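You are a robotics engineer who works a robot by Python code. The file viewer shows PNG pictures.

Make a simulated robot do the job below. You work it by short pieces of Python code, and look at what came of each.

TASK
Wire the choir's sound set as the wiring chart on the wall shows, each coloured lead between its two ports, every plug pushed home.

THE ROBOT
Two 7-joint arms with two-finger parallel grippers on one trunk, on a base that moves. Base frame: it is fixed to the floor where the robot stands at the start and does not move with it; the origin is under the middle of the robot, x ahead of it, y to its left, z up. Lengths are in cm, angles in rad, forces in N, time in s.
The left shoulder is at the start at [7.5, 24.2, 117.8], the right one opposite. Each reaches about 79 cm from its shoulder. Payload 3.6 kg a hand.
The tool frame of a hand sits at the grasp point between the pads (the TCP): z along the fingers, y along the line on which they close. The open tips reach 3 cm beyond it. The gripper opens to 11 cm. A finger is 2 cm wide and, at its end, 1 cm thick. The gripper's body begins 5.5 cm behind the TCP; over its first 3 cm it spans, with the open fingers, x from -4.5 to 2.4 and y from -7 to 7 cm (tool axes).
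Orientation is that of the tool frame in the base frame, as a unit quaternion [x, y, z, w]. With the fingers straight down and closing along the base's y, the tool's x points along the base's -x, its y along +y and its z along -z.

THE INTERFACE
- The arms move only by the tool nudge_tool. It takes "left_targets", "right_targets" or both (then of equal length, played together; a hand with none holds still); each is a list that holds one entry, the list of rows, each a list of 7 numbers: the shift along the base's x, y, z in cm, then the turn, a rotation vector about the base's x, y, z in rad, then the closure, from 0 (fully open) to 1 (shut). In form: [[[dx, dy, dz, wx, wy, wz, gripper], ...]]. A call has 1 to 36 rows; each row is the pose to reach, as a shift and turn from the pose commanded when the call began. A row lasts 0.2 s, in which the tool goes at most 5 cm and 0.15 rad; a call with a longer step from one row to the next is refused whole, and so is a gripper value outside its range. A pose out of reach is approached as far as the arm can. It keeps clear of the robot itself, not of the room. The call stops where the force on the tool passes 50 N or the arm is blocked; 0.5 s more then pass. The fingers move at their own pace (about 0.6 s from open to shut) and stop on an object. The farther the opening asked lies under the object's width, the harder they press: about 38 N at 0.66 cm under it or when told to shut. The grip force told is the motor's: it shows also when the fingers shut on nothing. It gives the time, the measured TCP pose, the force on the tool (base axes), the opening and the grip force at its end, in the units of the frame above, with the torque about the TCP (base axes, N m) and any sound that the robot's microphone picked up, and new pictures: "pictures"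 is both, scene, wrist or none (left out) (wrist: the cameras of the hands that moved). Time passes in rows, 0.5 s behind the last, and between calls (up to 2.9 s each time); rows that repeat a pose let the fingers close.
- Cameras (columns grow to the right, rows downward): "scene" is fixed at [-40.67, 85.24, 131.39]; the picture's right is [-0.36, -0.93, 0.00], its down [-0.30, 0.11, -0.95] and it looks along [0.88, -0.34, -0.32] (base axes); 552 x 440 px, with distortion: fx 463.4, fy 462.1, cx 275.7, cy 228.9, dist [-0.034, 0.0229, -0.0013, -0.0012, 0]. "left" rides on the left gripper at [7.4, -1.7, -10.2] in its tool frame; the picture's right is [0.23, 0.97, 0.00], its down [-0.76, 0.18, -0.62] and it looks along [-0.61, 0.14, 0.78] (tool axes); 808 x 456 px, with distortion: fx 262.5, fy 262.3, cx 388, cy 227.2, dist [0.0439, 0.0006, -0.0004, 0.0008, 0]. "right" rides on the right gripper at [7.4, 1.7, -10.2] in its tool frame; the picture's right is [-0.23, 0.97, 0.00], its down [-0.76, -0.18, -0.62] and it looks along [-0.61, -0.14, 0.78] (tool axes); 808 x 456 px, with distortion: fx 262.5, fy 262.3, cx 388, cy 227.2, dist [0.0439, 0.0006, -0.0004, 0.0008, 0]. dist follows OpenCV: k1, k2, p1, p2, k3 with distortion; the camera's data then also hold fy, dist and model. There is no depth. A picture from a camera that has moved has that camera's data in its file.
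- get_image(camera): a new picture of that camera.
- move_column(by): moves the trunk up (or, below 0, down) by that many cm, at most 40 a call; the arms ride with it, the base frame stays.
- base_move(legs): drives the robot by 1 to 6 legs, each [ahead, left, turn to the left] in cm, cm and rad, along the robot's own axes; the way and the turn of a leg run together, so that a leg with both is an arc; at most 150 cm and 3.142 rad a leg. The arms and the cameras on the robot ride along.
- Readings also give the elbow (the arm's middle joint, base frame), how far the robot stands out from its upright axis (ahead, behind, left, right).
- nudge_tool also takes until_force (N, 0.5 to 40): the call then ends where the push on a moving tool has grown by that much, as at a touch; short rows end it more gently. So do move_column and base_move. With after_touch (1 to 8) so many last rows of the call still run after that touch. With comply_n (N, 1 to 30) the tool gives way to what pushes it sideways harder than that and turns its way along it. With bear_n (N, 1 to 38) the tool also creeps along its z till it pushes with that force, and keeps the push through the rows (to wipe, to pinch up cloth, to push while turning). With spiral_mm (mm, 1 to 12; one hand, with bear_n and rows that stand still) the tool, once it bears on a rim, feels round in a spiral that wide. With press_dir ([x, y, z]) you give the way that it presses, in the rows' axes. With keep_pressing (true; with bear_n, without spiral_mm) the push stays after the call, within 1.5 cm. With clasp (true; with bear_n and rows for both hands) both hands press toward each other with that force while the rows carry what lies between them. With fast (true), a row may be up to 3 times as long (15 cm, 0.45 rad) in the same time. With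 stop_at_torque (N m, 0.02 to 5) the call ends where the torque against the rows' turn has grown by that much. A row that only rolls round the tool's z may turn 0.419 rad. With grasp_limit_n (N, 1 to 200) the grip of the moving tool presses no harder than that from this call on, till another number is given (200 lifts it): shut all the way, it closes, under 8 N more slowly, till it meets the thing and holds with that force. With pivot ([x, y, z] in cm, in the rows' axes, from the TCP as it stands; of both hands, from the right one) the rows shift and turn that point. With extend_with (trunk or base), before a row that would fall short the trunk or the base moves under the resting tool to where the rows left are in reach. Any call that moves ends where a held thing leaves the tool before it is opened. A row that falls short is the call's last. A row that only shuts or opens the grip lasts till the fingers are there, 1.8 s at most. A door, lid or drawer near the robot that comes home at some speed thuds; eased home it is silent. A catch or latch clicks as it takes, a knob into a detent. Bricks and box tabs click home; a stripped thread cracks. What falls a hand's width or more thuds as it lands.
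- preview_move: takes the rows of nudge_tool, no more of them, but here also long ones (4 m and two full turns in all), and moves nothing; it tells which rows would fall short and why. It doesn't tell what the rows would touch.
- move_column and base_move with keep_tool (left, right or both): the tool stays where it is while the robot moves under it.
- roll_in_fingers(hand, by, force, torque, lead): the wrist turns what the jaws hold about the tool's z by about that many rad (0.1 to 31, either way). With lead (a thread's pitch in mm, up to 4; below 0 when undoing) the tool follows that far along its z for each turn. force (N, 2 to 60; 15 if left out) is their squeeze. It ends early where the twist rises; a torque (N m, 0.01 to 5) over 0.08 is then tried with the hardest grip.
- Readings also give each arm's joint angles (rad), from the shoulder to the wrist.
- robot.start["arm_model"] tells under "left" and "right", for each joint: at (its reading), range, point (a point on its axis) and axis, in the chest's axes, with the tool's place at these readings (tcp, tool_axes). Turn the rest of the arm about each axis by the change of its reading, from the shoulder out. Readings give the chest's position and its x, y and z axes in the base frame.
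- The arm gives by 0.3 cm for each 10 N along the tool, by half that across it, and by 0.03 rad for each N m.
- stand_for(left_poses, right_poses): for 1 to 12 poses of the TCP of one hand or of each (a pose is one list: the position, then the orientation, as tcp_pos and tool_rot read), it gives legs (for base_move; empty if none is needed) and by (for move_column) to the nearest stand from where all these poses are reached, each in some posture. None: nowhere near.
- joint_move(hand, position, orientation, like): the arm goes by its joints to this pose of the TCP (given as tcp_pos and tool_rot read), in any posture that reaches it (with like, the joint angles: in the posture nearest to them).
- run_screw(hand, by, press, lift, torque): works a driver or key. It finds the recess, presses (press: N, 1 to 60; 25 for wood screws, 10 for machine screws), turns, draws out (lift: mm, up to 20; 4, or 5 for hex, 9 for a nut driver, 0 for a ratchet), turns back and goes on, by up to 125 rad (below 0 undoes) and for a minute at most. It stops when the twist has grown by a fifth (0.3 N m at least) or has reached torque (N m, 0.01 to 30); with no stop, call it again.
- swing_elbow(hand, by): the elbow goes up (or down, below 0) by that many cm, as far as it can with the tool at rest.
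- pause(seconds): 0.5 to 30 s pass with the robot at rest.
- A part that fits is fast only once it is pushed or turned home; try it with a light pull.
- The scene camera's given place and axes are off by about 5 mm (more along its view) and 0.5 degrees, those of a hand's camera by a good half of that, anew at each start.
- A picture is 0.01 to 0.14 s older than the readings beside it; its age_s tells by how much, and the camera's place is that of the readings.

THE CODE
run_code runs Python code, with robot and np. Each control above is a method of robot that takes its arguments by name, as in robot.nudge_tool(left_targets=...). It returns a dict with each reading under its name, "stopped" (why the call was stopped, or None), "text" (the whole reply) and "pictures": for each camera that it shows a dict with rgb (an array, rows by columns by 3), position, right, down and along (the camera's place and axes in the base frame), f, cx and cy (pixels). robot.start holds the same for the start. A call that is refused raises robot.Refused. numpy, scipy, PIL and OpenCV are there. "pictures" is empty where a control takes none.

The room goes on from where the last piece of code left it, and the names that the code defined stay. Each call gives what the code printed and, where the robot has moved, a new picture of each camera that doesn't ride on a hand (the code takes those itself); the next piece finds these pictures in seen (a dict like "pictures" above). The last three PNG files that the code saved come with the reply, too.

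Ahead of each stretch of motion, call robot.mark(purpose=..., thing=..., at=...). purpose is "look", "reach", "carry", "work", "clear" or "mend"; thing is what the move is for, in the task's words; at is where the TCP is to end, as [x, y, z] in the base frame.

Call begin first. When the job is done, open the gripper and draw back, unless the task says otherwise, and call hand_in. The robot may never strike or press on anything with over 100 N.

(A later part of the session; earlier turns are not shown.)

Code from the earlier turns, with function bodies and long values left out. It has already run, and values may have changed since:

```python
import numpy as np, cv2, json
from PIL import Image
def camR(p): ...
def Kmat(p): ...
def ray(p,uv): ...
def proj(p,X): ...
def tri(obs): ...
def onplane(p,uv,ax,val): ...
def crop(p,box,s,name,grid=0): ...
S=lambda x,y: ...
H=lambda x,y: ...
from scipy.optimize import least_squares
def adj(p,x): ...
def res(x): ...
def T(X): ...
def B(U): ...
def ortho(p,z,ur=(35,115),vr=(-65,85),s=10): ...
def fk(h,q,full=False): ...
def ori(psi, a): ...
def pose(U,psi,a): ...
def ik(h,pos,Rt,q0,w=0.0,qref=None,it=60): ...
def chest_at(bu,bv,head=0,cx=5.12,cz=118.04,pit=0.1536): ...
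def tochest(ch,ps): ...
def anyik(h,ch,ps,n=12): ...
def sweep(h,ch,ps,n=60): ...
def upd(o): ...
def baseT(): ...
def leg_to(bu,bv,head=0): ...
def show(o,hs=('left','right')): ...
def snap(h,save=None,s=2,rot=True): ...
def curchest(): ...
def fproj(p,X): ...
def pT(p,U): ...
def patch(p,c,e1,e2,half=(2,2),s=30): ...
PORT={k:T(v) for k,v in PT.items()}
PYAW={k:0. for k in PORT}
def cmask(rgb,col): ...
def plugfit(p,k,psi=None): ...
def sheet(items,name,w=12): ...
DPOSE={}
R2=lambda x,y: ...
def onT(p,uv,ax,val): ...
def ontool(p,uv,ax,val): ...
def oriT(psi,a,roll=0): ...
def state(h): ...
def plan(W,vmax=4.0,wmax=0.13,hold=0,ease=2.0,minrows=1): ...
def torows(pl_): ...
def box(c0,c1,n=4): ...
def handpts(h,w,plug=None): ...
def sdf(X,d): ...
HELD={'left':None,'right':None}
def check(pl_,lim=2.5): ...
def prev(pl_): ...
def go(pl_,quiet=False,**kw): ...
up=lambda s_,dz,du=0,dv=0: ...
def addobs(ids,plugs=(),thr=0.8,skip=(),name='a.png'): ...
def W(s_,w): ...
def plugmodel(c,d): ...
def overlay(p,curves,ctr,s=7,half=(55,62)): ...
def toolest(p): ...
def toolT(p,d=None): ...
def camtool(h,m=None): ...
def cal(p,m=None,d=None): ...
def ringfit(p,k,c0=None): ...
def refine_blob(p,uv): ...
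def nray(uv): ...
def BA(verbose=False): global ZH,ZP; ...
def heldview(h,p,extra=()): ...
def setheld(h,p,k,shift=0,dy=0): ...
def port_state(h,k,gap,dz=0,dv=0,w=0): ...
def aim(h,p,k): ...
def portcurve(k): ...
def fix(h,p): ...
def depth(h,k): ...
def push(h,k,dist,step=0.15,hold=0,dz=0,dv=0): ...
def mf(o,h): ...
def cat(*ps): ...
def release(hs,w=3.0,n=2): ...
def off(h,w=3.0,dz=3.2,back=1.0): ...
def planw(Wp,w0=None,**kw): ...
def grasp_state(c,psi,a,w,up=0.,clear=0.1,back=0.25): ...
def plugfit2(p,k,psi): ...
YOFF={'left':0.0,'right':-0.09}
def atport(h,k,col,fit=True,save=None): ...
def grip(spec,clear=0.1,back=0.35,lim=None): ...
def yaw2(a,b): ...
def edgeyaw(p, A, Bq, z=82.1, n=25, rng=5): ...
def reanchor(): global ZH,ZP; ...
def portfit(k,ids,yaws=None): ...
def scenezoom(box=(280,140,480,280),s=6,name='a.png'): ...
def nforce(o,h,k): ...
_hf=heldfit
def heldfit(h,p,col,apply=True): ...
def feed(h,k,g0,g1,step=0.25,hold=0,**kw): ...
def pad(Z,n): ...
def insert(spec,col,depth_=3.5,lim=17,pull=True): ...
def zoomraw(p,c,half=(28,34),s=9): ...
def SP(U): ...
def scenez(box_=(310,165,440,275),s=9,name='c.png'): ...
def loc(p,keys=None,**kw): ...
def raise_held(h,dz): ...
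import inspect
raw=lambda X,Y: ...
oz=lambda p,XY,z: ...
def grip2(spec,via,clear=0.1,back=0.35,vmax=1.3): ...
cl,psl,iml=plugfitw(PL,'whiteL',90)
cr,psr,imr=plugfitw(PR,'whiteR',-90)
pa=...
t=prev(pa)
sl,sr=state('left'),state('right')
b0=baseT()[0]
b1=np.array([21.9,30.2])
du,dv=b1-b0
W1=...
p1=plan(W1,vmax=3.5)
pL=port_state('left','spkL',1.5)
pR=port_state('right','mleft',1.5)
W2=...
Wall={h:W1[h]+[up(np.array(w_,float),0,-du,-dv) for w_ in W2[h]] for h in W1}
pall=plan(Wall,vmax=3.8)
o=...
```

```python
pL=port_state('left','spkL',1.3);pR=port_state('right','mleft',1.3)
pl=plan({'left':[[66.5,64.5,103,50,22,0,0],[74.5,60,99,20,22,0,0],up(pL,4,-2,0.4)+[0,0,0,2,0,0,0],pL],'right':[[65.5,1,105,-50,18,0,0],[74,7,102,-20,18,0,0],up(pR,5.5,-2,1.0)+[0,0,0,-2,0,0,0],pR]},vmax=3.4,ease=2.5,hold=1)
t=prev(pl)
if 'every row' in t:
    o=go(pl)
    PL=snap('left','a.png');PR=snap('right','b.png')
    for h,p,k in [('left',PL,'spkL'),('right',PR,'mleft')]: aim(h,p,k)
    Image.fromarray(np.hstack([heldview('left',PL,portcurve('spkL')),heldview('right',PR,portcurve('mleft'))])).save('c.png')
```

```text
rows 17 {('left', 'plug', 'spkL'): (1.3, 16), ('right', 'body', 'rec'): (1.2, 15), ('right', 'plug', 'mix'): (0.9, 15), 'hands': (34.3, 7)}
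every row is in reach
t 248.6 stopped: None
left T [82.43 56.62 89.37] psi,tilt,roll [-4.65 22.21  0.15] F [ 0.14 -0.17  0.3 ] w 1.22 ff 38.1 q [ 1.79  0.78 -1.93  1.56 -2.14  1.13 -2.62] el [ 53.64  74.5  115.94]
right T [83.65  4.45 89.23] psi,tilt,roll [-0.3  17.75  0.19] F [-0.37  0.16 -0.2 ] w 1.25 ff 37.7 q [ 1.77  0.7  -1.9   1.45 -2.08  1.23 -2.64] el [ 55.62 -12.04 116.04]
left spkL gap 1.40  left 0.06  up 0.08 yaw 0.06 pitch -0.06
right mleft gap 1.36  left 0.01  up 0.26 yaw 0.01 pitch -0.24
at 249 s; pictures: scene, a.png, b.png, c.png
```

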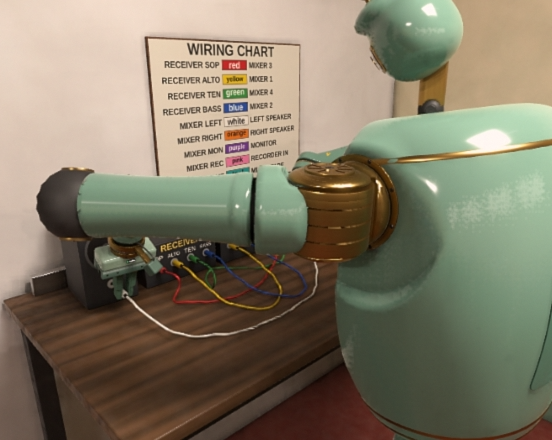

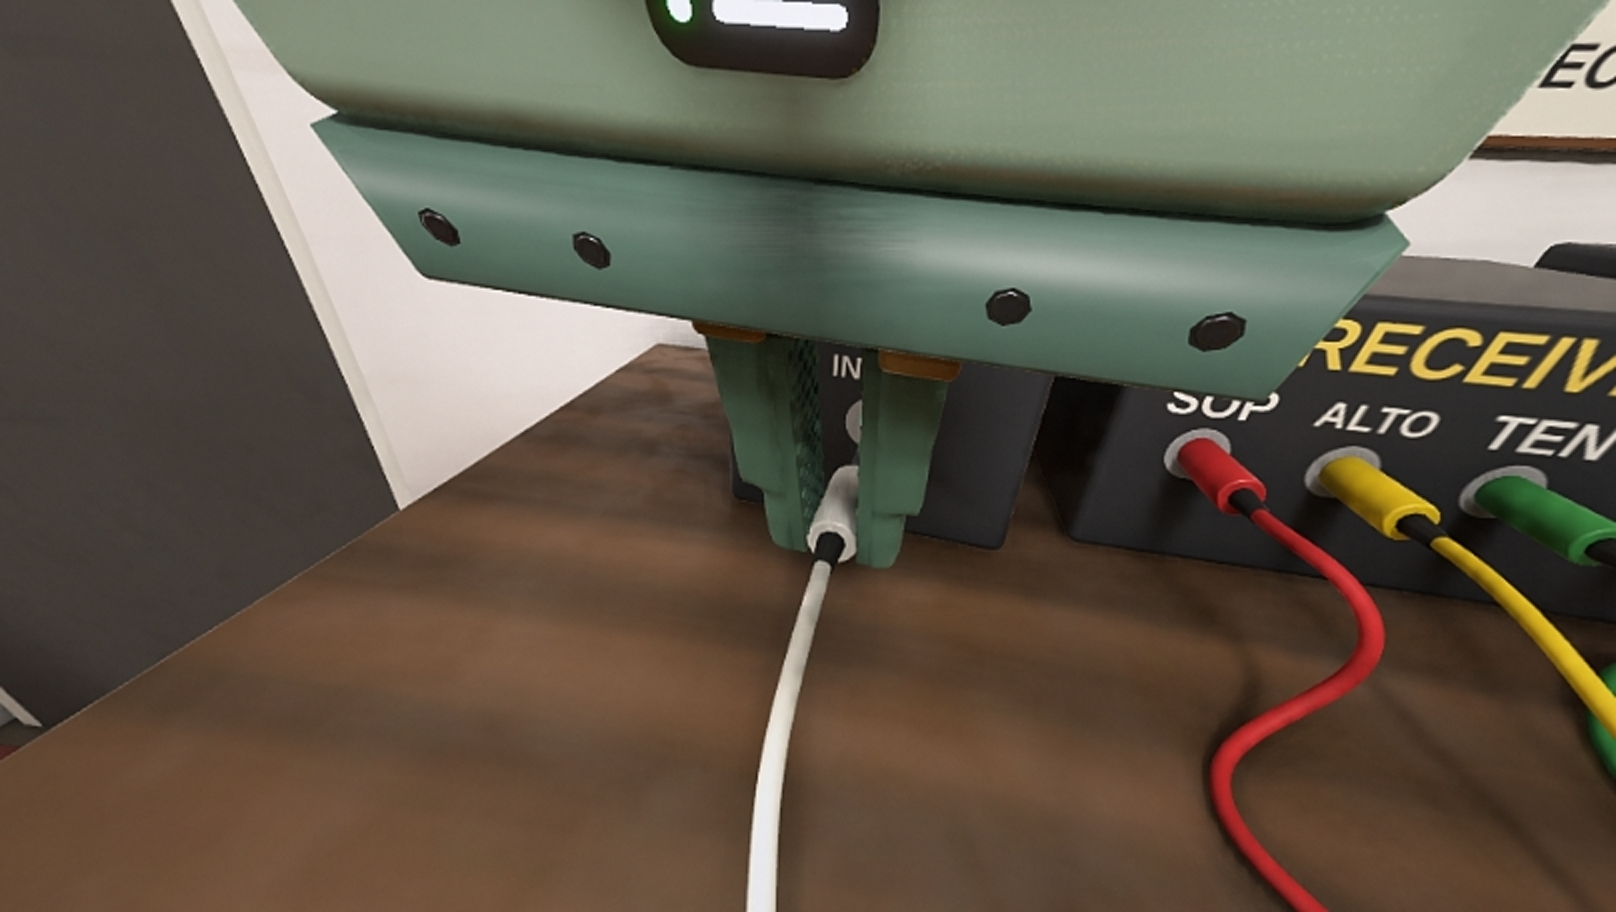

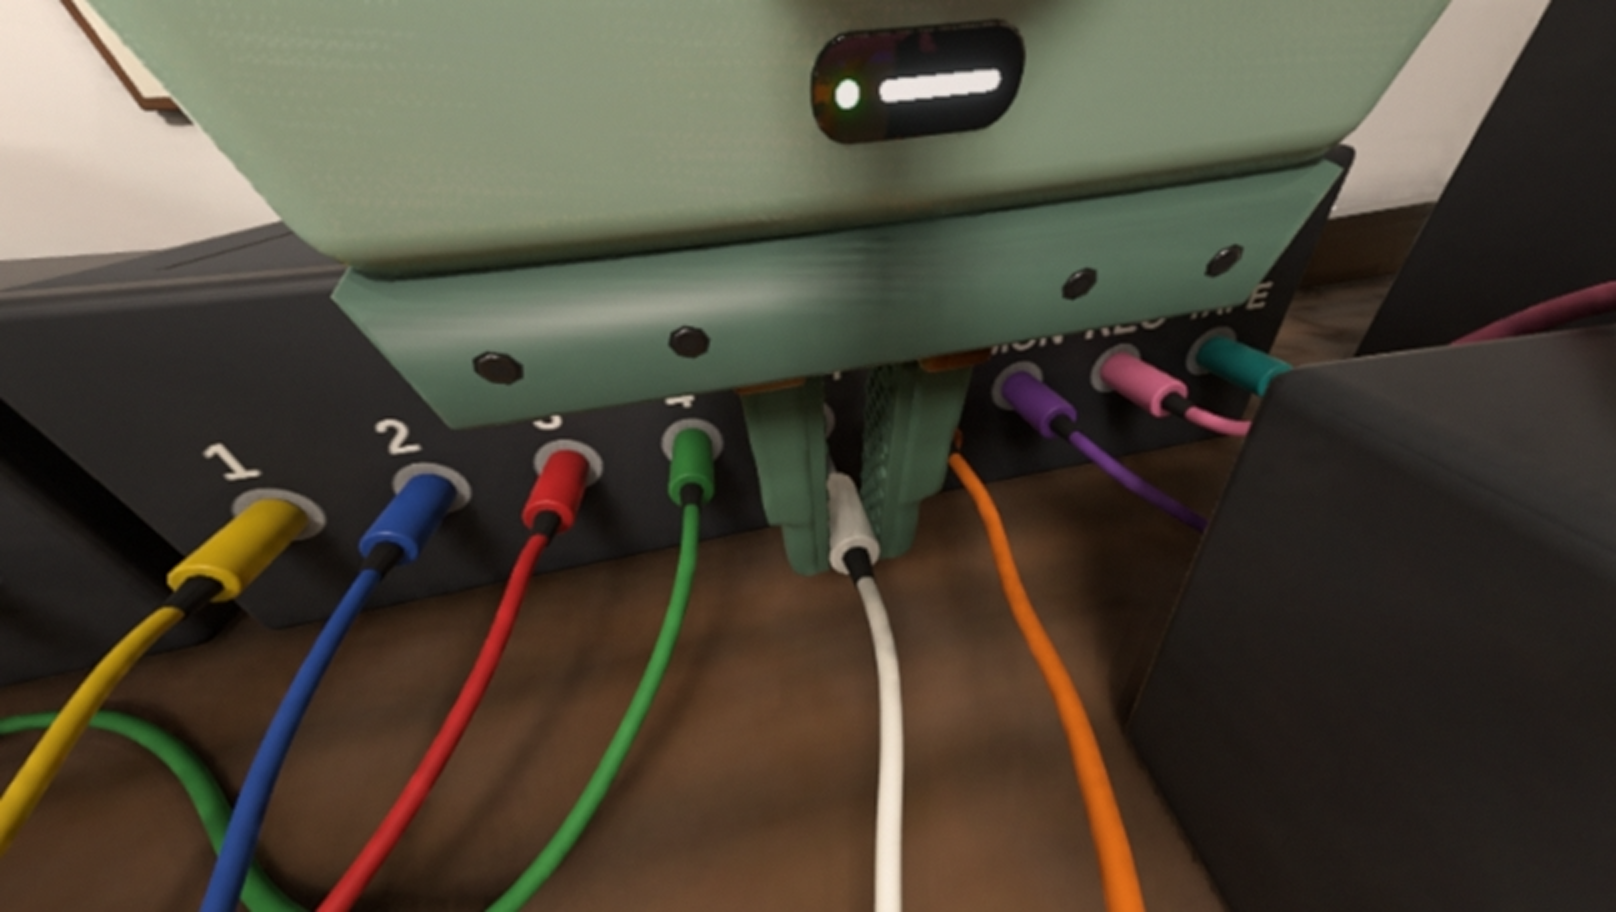

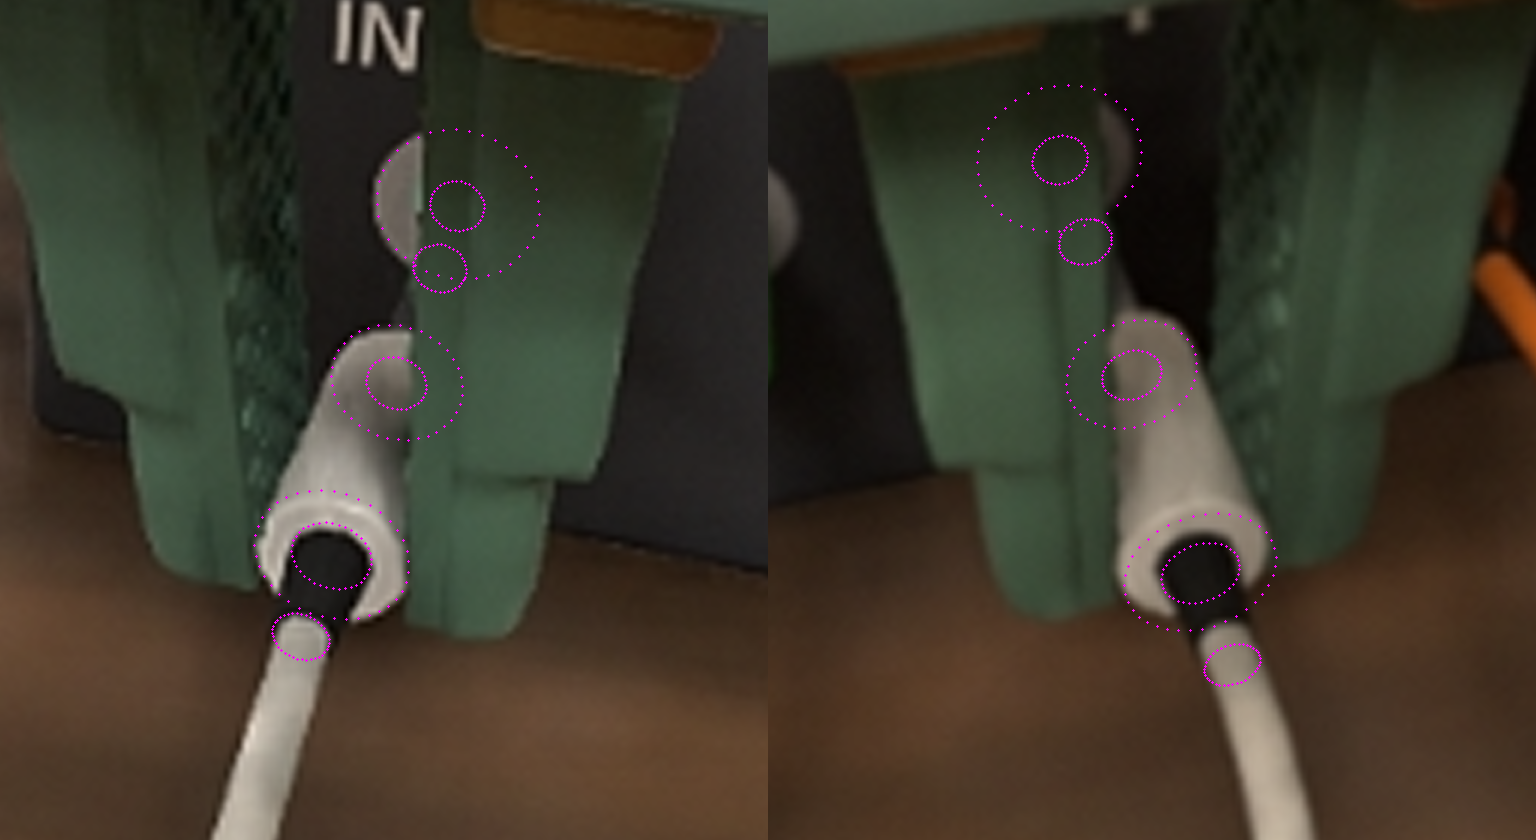

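```python
from scipy.ndimage import map_coordinates
def arcloc(p,keys,name=None):
    g=p['rgb'].astype(float);V=cv2.GaussianBlur(g.min(2),(0,0),0.4);Mx=g.max(2);d=np.zeros(6)
    for it in range(3):
        q=cal(p,None,d);obs=[]
        for k in keys:
            y=np.radians(PYAW[k]);l=np.array([-np.sin(y),np.cos(y),0])
            for a in np.linspace(0,2*np.pi,48,endpoint=False):
                e=np.cos(a)*l+np.sin(a)*np.array([0,0,1]);rs=np.linspace(0.78,1.35,40);uv=pT(q,PORT[k]+np.outer(rs,e))
                if uv.min()<3 or uv[:,0].max()>804 or uv[:,1].max()>452: continue
                c=np.stack([map_coordinates(g[...,j],[uv[:,1],uv[:,0]],order=3) for j in range(3)],1);v=c.mean(1);sat=(c.max(1)-c.min(1))/(c.max(1)+1)
                gr_=c[:,1]-(c[:,0]+c[:,2])/2
                ins,outs=v[4:10].mean(),v[-6:].mean()
                if ins<1.6*outs+8 or sat[2:12].max()>0.33 or gr_.max()>5 or np.ptp(c[-8:],axis=0).max()>14 or np.ptp(v[3:10])>0.25*(ins-outs): continue
                mid=(ins+outs)/2;i=np.where((v[:-1]>mid)&(v[1:]<=mid))[0]
                if len(i)!=1: continue
                i=i[0];f_=(v[i]-mid)/(v[i]-v[i+1]);u_=uv[i]+f_*(uv[i+1]-uv[i])
                t_=np.diff(pT(q,[PORT[k]+1.05*(np.cos(a+s)*l+np.sin(a+s)*np.array([0,0,1])) for s in(-.02,.02)]),axis=0)[0];n_=np.array([t_[1],-t_[0]])/np.linalg.norm(t_)
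                obs.append((k,PORT[k],e,u_,n_))
        Pk=np.array([o_[1] for o_ in obs]);E=np.array([o_[2] for o_ in obs]);U=np.array([o_[3] for o_ in obs]);Nn=np.array([o_[4] for o_ in obs])
        f=lambda x:np.r_[((pT(cal(p,None,x[:6]),Pk+x[6]*E)-U)*Nn).sum(1)/0.8,x[:3]/0.07,x[3:6]/0.001,(x[6]-1.05)/0.03]
        s=least_squares(f,np.r_[d,1.05],loss='soft_l1',x_scale=[.1,.1,.1,.001,.001,.001,.1]);d=s.x[:6]
    DPOSE[p['id']]=d;from collections import Counter
    print('arcloc',dict(Counter(o_[0] for o_ in obs)),'d',d[:3],'r %.3f'%s.x[6],'rms px %.2f'%(np.sqrt((f(s.x)[:-7]**2).mean())*0.8))
arcloc(PL,['spkL','sop','alto','ten']);arcloc(PR,['m1','m2','m3','m4','mleft','mmon','mrec','mtape'])
src=inspect.getsource(_hf).replace("m=(hsv[...,1]<60)&(hsv[...,2]>85)","m=((hsv[...,0]<40)|(hsv[...,1]<25))&(hsv[...,1]<88)&(hsv[...,2]>58)").replace('def heldfit','def heldfitw')
exec(src)
for h,p in [('left',PL),('right',PR)]: heldfitw(h,p,'white',False)
for h,p,k in [('left',PL,'spkL'),('right',PR,'mleft')]: aim(h,p,k)
Image.fromarray(np.hstack([heldview('left',PL,portcurve('spkL')),heldview('right',PR,portcurve('mleft'))])).save('c.png')
Image.fromarray(np.hstack([overlay(PL,portcurve('sop')+portcurve('alto'),(PORT['sop']+PORT['alto'])/2,6,(64,40)),overlay(PR,portcurve('m3')+portcurve('m4'),(PORT['m3']+PORT['m4'])/2,6,(64,40))])).save('b.png')
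```

```text
arcloc {'spkL': 14, 'sop': 25, 'alto': 18, 'ten': 11} d [-0.   -0.01 -0.01] r 1.076 rms px 0.16
arcloc {'m1': 24, 'm2': 28, 'm3': 27, 'm4': 20, 'mleft': 8, 'mmon': 32, 'mrec': 31, 'mtape': 30} d [-0.11 -0.1   0.09] r 1.064 rms px 0.10
left in-hand shift perp -0.05 lat -0.01 score 6539
right in-hand shift perp 0.10 lat 0.02 score 7007
left spkL gap 1.40  left 0.07  up 0.09 yaw 0.04 pitch -0.06
right mleft gap 1.47  left 0.13  up 0.18 yaw -0.12 pitch -0.24
at 249 s; pictures: c.png, b.png
```

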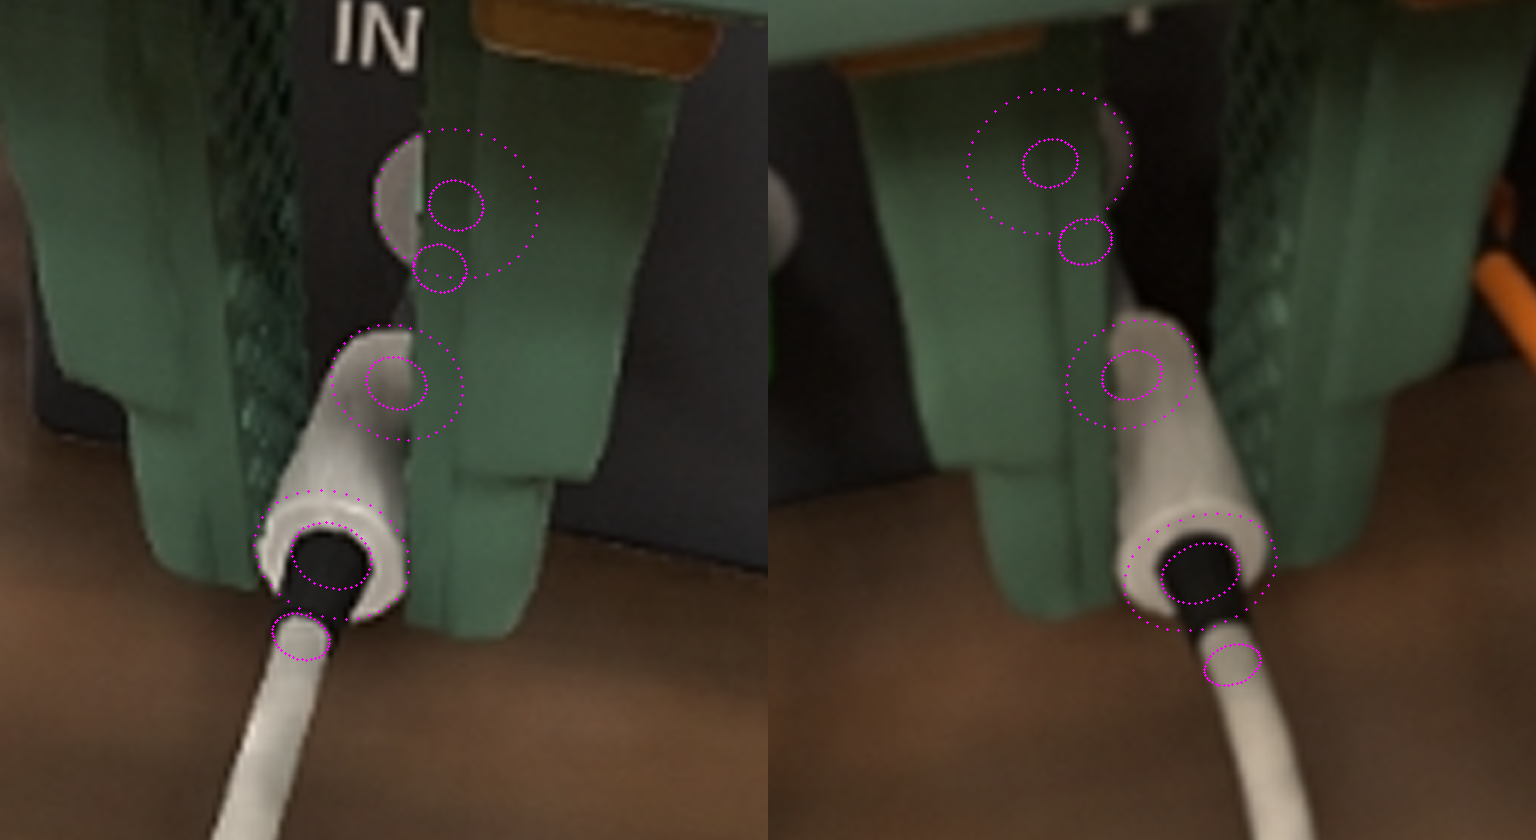

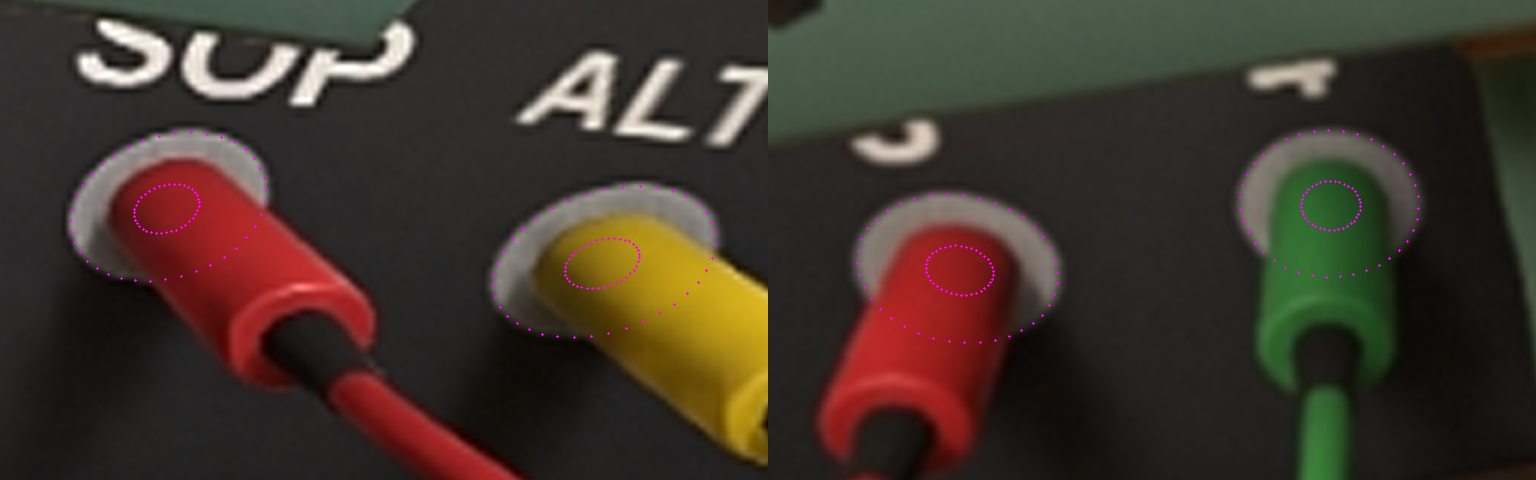

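```python
_hf0=_hf;loc0=loc;_hf=heldfitw
def loc(p,keys=None,**kw):
    arcloc(p,['spkL','sop','alto','ten'] if p['h']=='left' else ['m1','m2','m3','m4','mleft','mmon','mrec','mtape'])
for h,p in [('left',PL),('right',PR)]: fix(h,p);heldfit(h,p,'white',True)
raise_held('right',0.02)
for h,p,k in [('left',PL,'spkL'),('right',PR,'mleft')]: aim(h,p,k)
t=prev({'left':feed('left','spkL',0.55,-3.55,0.5),'right':feed('right','mleft',0.55,-3.55,0.5)})
if 'every row' in t:
    ok=insert({'left':'spkL','right':'mleft'},'white',depth_=3.55,lim=18);print(ok)
```

```text
left in-hand shift perp -0.05 lat -0.01 score 6539
right in-hand shift perp 0.10 lat 0.02 score 7007
left spkL gap 1.43  left 0.08  up 0.14 yaw 0.04 pitch -0.06
right mleft gap 1.40  left 0.12  up 0.08 yaw -0.12 pitch -0.24
rows 11 {('left', 'body', 'spkL'): (0.3, 10), ('left', 'fing', 'spkL'): (0.4, 10), ('left', 'plug', 'spkL'): (-3.6, 10), ('right', 'body', 'mix'): (1.5, 10), ('right', 'body', 'rec'): (1.2, 0), ('right', 'fing', 'mix'): (-0.1, 10), ('right', 'plug', 'mix'): (-3.9, 10), 'hands': (39.6, 10)}
every row is in reach
t 253.2 stopped: None
left T [86.78 56.42 89.6 ] psi,tilt,roll [-4.5  21.61 -0.02] F [-15.08   1.85  -0.7 ] w 1.22 ff 38.1 q [ 1.75  0.65 -1.9   1.3  -2.01  1.12 -2.79] el [ 55.7   70.92 115.61]
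right T [87.86  4.42 89.6 ] psi,tilt,roll [-0.35 17.44 -0.21] F [-10.36  -0.6    0.8 ] w 1.25 ff 37.5 q [ 1.74  0.56 -1.87  1.16 -1.99  1.23 -2.81] el [ 57.69  -8.35 115.27]
heard snap, snap
arcloc {'spkL': 6, 'sop': 26, 'alto': 21, 'ten': 6} d [-0.05 -0.05 -0.04] r 1.069 rms px 0.16
left spkL gap -2.82  left -0.05  up -0.00 yaw 0.13 pitch -0.65
arcloc {'m1': 21, 'm2': 28, 'm3': 25, 'm4': 26, 'mleft': 7, 'mmon': 28, 'mrec': 28, 'mtape': 28} d [-0.08 -0.03  0.02] r 1.062 rms px 0.12
right mleft gap -2.85  left 0.02  up -0.06 yaw -0.24 pitch -0.47
push {'left': np.float64(14.894537682014144), 'right': np.float64(10.547890212952979)} depth {'left': np.float64(2.816735781600558), 'right': np.float64(2.853911947139344)}
pull {'left': array([-4.68,  0.38, -1.74]), 'right': array([ 0.14, -0.56,  2.34])}
arcloc {'spkL': 6, 'sop': 26, 'alto': 20, 'ten': 5} d [-0.01 -0.01  0.03] r 1.067 rms px 0.14
left spkL gap -2.83  left -0.04  up -0.06 yaw 0.01 pitch 0.52
left in-hand shift perp 0.02 lat -0.00 score 6516
arcloc {'m1': 23, 'm2': 28, 'm3': 25, 'm4': 24, 'mleft': 7, 'mmon': 28, 'mrec': 28, 'mtape': 29} d [-0.23 -0.05  0.06] r 1.062 rms px 0.11
right mleft gap -2.85  left 0.01  up -0.07 yaw -0.18 pitch 0.32
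right in-hand shift perp -0.02 lat 0.01 score 7099
True
at 254 s; pictures: scene, a.png, b.png, c.png
```

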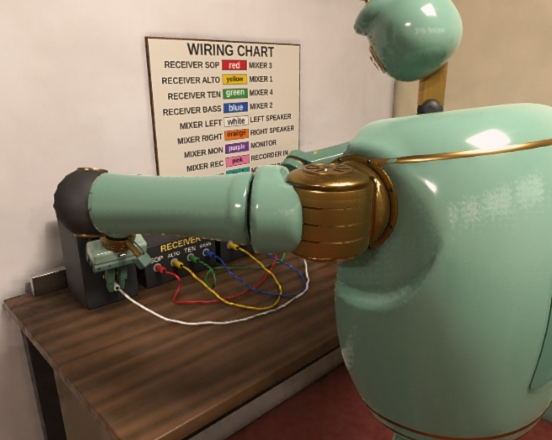

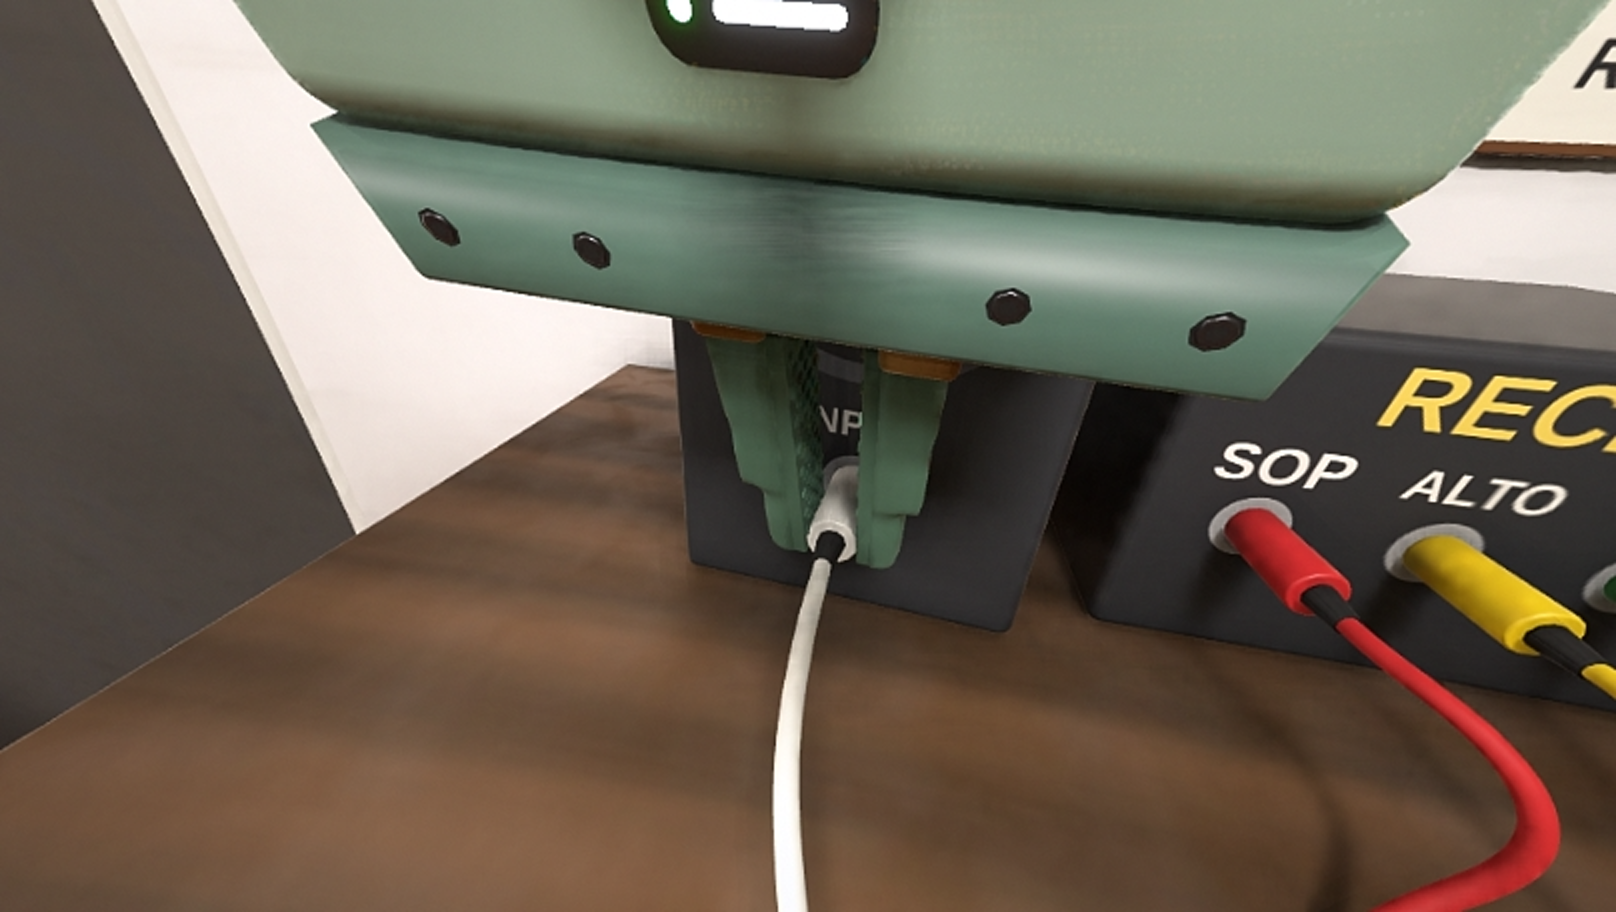

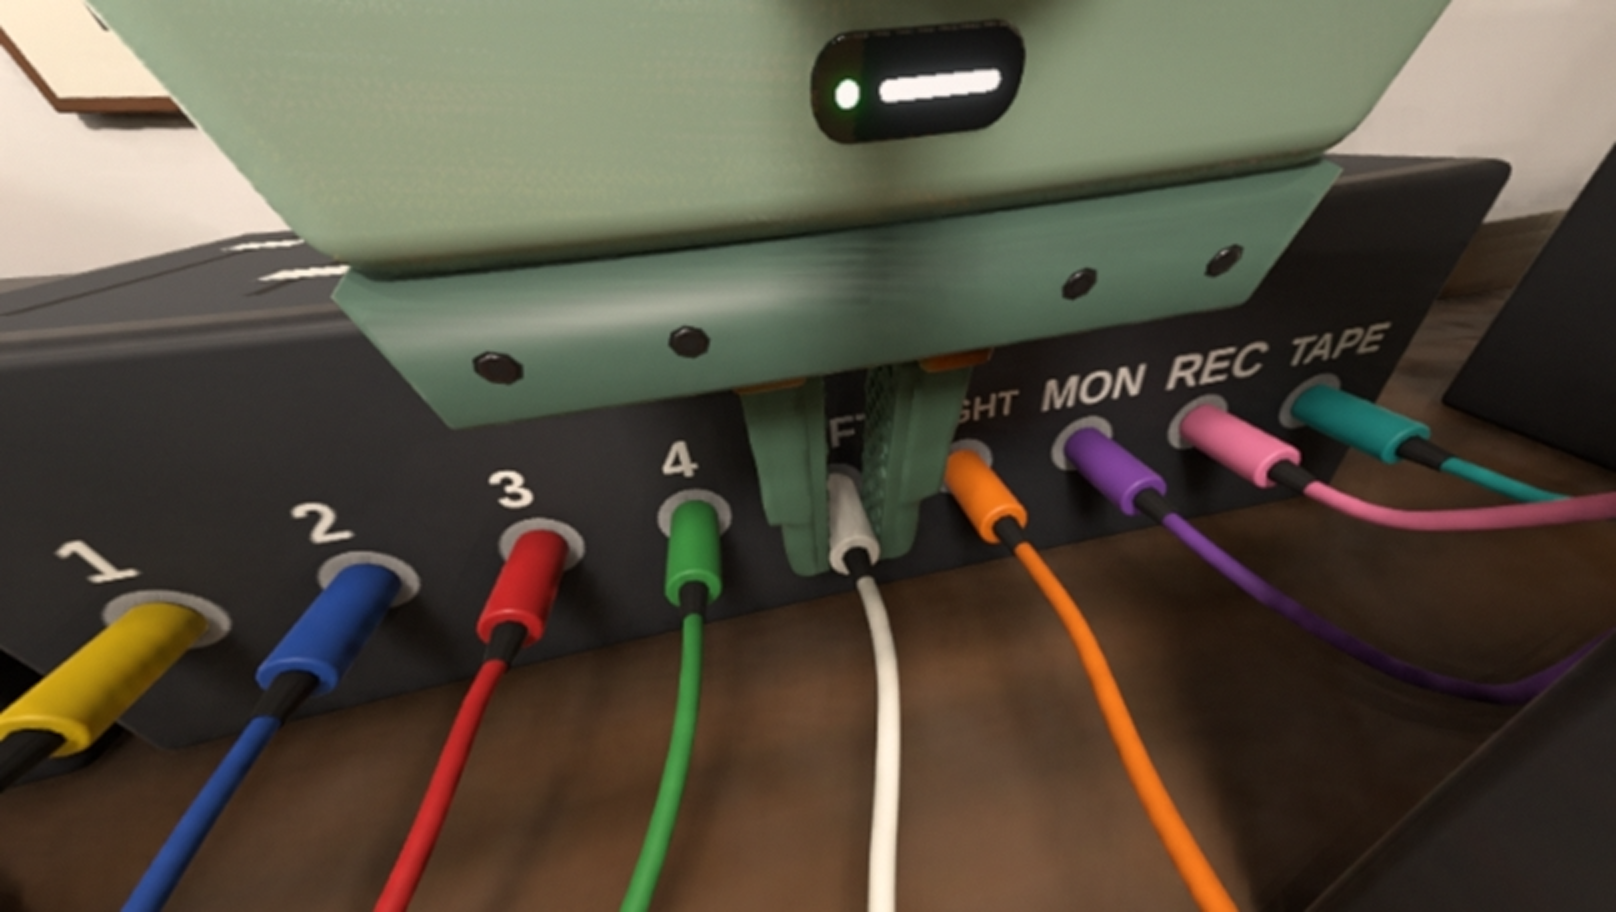

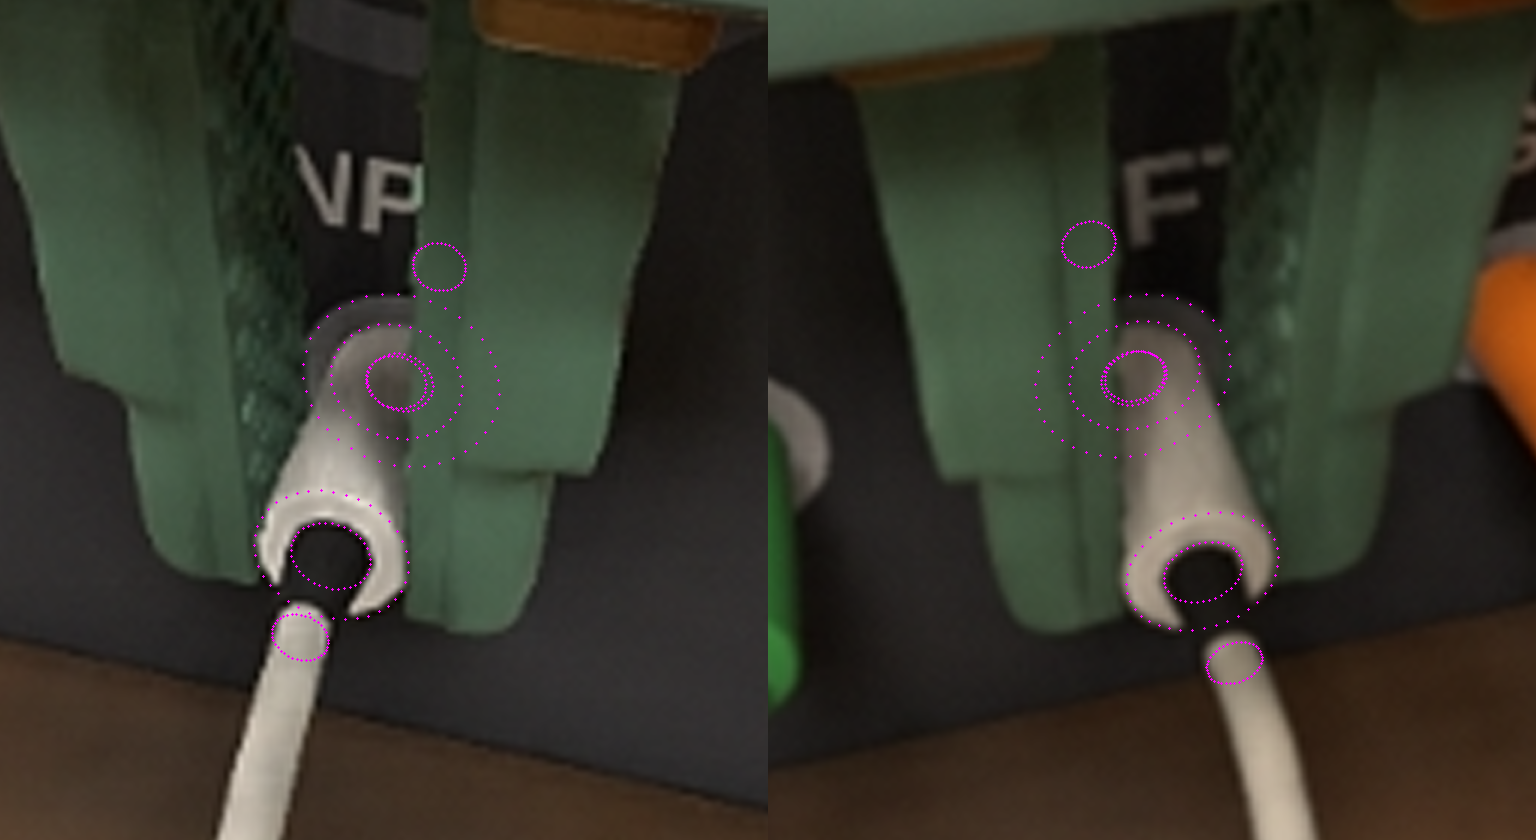

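```python
robot.mark(purpose='work',thing='light pull on the white plug in MIXER LEFT',at=list(map(float,B(up(state('right'),0,-0.2)[:3]))))
o=go({'right':push('right','mleft',-0.2,0.101,hold=3)},quiet=True);print('pull',nforce(o,'right','mleft'))
PR=snap('right');loc(PR);fix('right',PR);aim('right',PR,'mleft');heldfit('right',PR,'white',False)
Image.fromarray(heldview('right',PR,portcurve('mleft'))).save('c.png')
```

```text
pull [-7.04 -1.25  0.21]
arcloc {'m1': 22, 'm2': 28, 'm3': 25, 'm4': 28, 'mleft': 7, 'mmon': 28, 'mrec': 26, 'mtape': 29} d [-0.2  -0.05 -0.01] r 1.064 rms px 0.13
right mleft gap -2.85  left 0.01  up -0.08 yaw -0.16 pitch 0.44
right in-hand shift perp -0.02 lat 0.01 score 7032
at 256 s; pictures: scene, c.png
```

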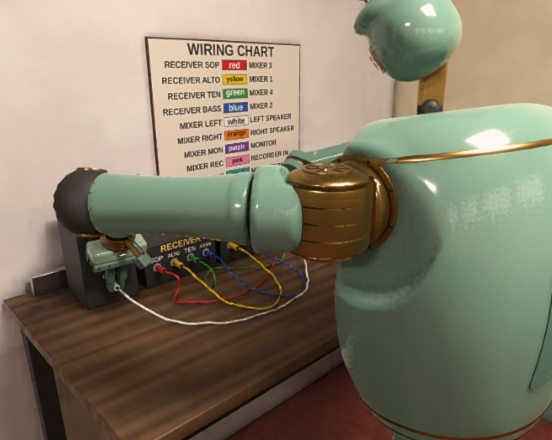

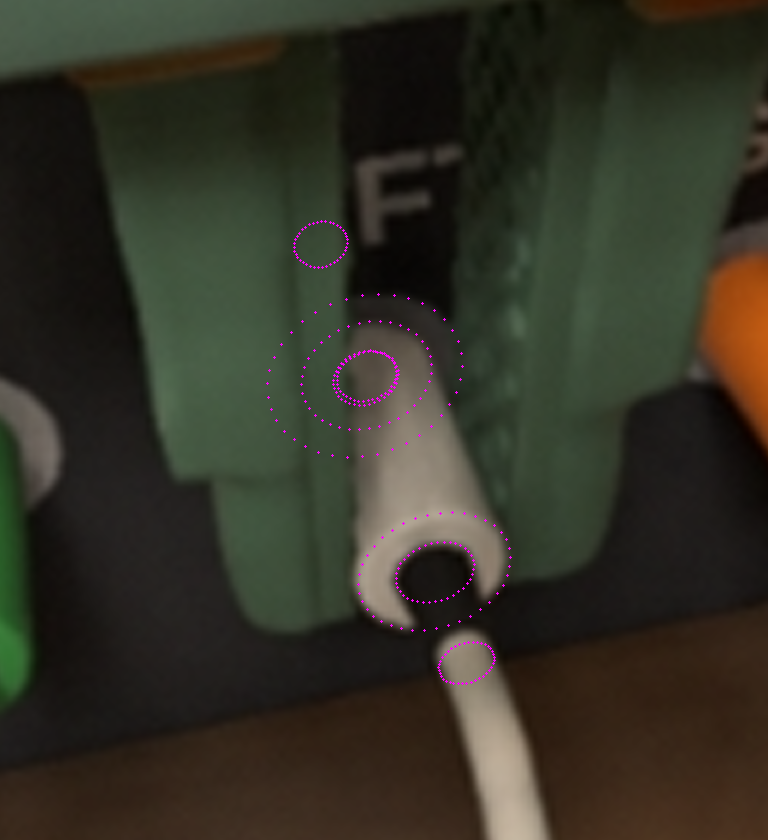

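```python
HELD['left']=HELD['right']=None
pl=cat(release(['left','right']),planw({'left':[off('left',dz=3.8,back=1.8),[76,55,100,-5,24,0,6],[60,52,106,-8,27,0,9]],'right':[off('right',dz=4.2,back=0.8),[79,5,104,-5,22,0,6],[58,-8,107,-20,27,0,9]]},{'left':3,'right':3},hold=1))
t=prev(pl)
if 'every row' in t:
    robot.mark(purpose='clear',thing='white lead plugs',at=list(map(float,B(pl['right'][-1][:3]))))
    o=go(pl)
    PL=snap('left','a.png');PR=snap('right','b.png');scenez((40,150,360,350),4)
```

```text
rows 16 {('left', 'body', 'spkL'): (1.1, 0), ('left', 'fing', 'spkL'): (1.1, 1), ('right', 'body', 'mix'): (1.9, 1), ('right', 'fing', 'mix'): (0.6, 0), 'hands': (37.2, 7)}
left hand would fall short: row 14, 15, 16 (row 14: joint 4 at its end (1 is at the shoulder); short by 0.7 cm and 0.0 rad; the last pose is in reach with the trunk moved by -10.0 cm; with extend_with the robot looks for a place from which the rows are in reach)
at 256 s; pictures: scene
```

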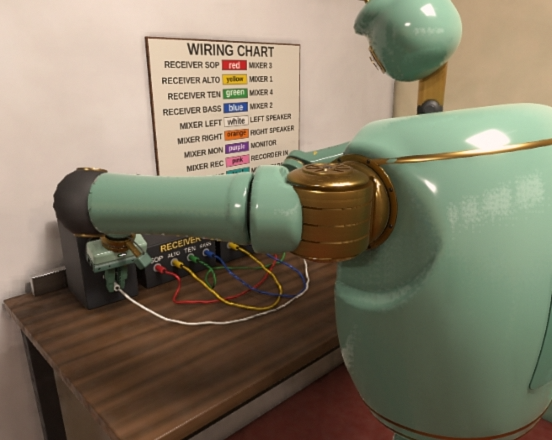

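```python
pl=cat(release(['left','right']),planw({'left':[off('left',dz=3.8,back=1.8),[77,55,100,-5,23,0,6],[65,53,106,-5,24,0,9]],'right':[off('right',dz=4.2,back=0.8),[79,5,104,-5,21,0,6],[60,-9,107,-20,24,0,9]]},{'left':3,'right':3},hold=1))
t=prev(pl)
if 'every row' in t:
    robot.mark(purpose='clear',thing='white lead plugs',at=list(map(float,B(pl['right'][-1][:3]))))
    o=go(pl)
    PL=snap('left','a.png');PR=snap('right','b.png');scenez((40,150,360,350),4)
```

```text
rows 16 {('left', 'body', 'spkL'): (1.1, 0), ('left', 'fing', 'spkL'): (1.1, 1), ('right', 'body', 'mix'): (1.9, 1), ('right', 'fing', 'mix'): (0.6, 0), 'hands': (37.3, 7)}
every row is in reach
t 260.2 stopped: None
left T [ 64.91  53.1  106.32] psi,tilt,roll [-4.76 23.33 -0.25] F [ 0.08  0.18 -0.3 ] w 9.02 ff 0.1 q [ 2.26  1.06 -1.85  2.34 -2.14  1.63 -2.43] el [ 45.2   79.87 124.04]
right T [ 59.76  -8.92 107.08] psi,tilt,roll [-19.63  23.68  -0.01] F [-0.26 -0.11 -0.3 ] w 9.04 ff 0.0 q [ 2.46  1.59 -1.93  2.41 -2.37  2.03 -2.68] el [ 32.2  -25.31 116.75]
at 260 s; pictures: scene, a.png, b.png, c.png
```

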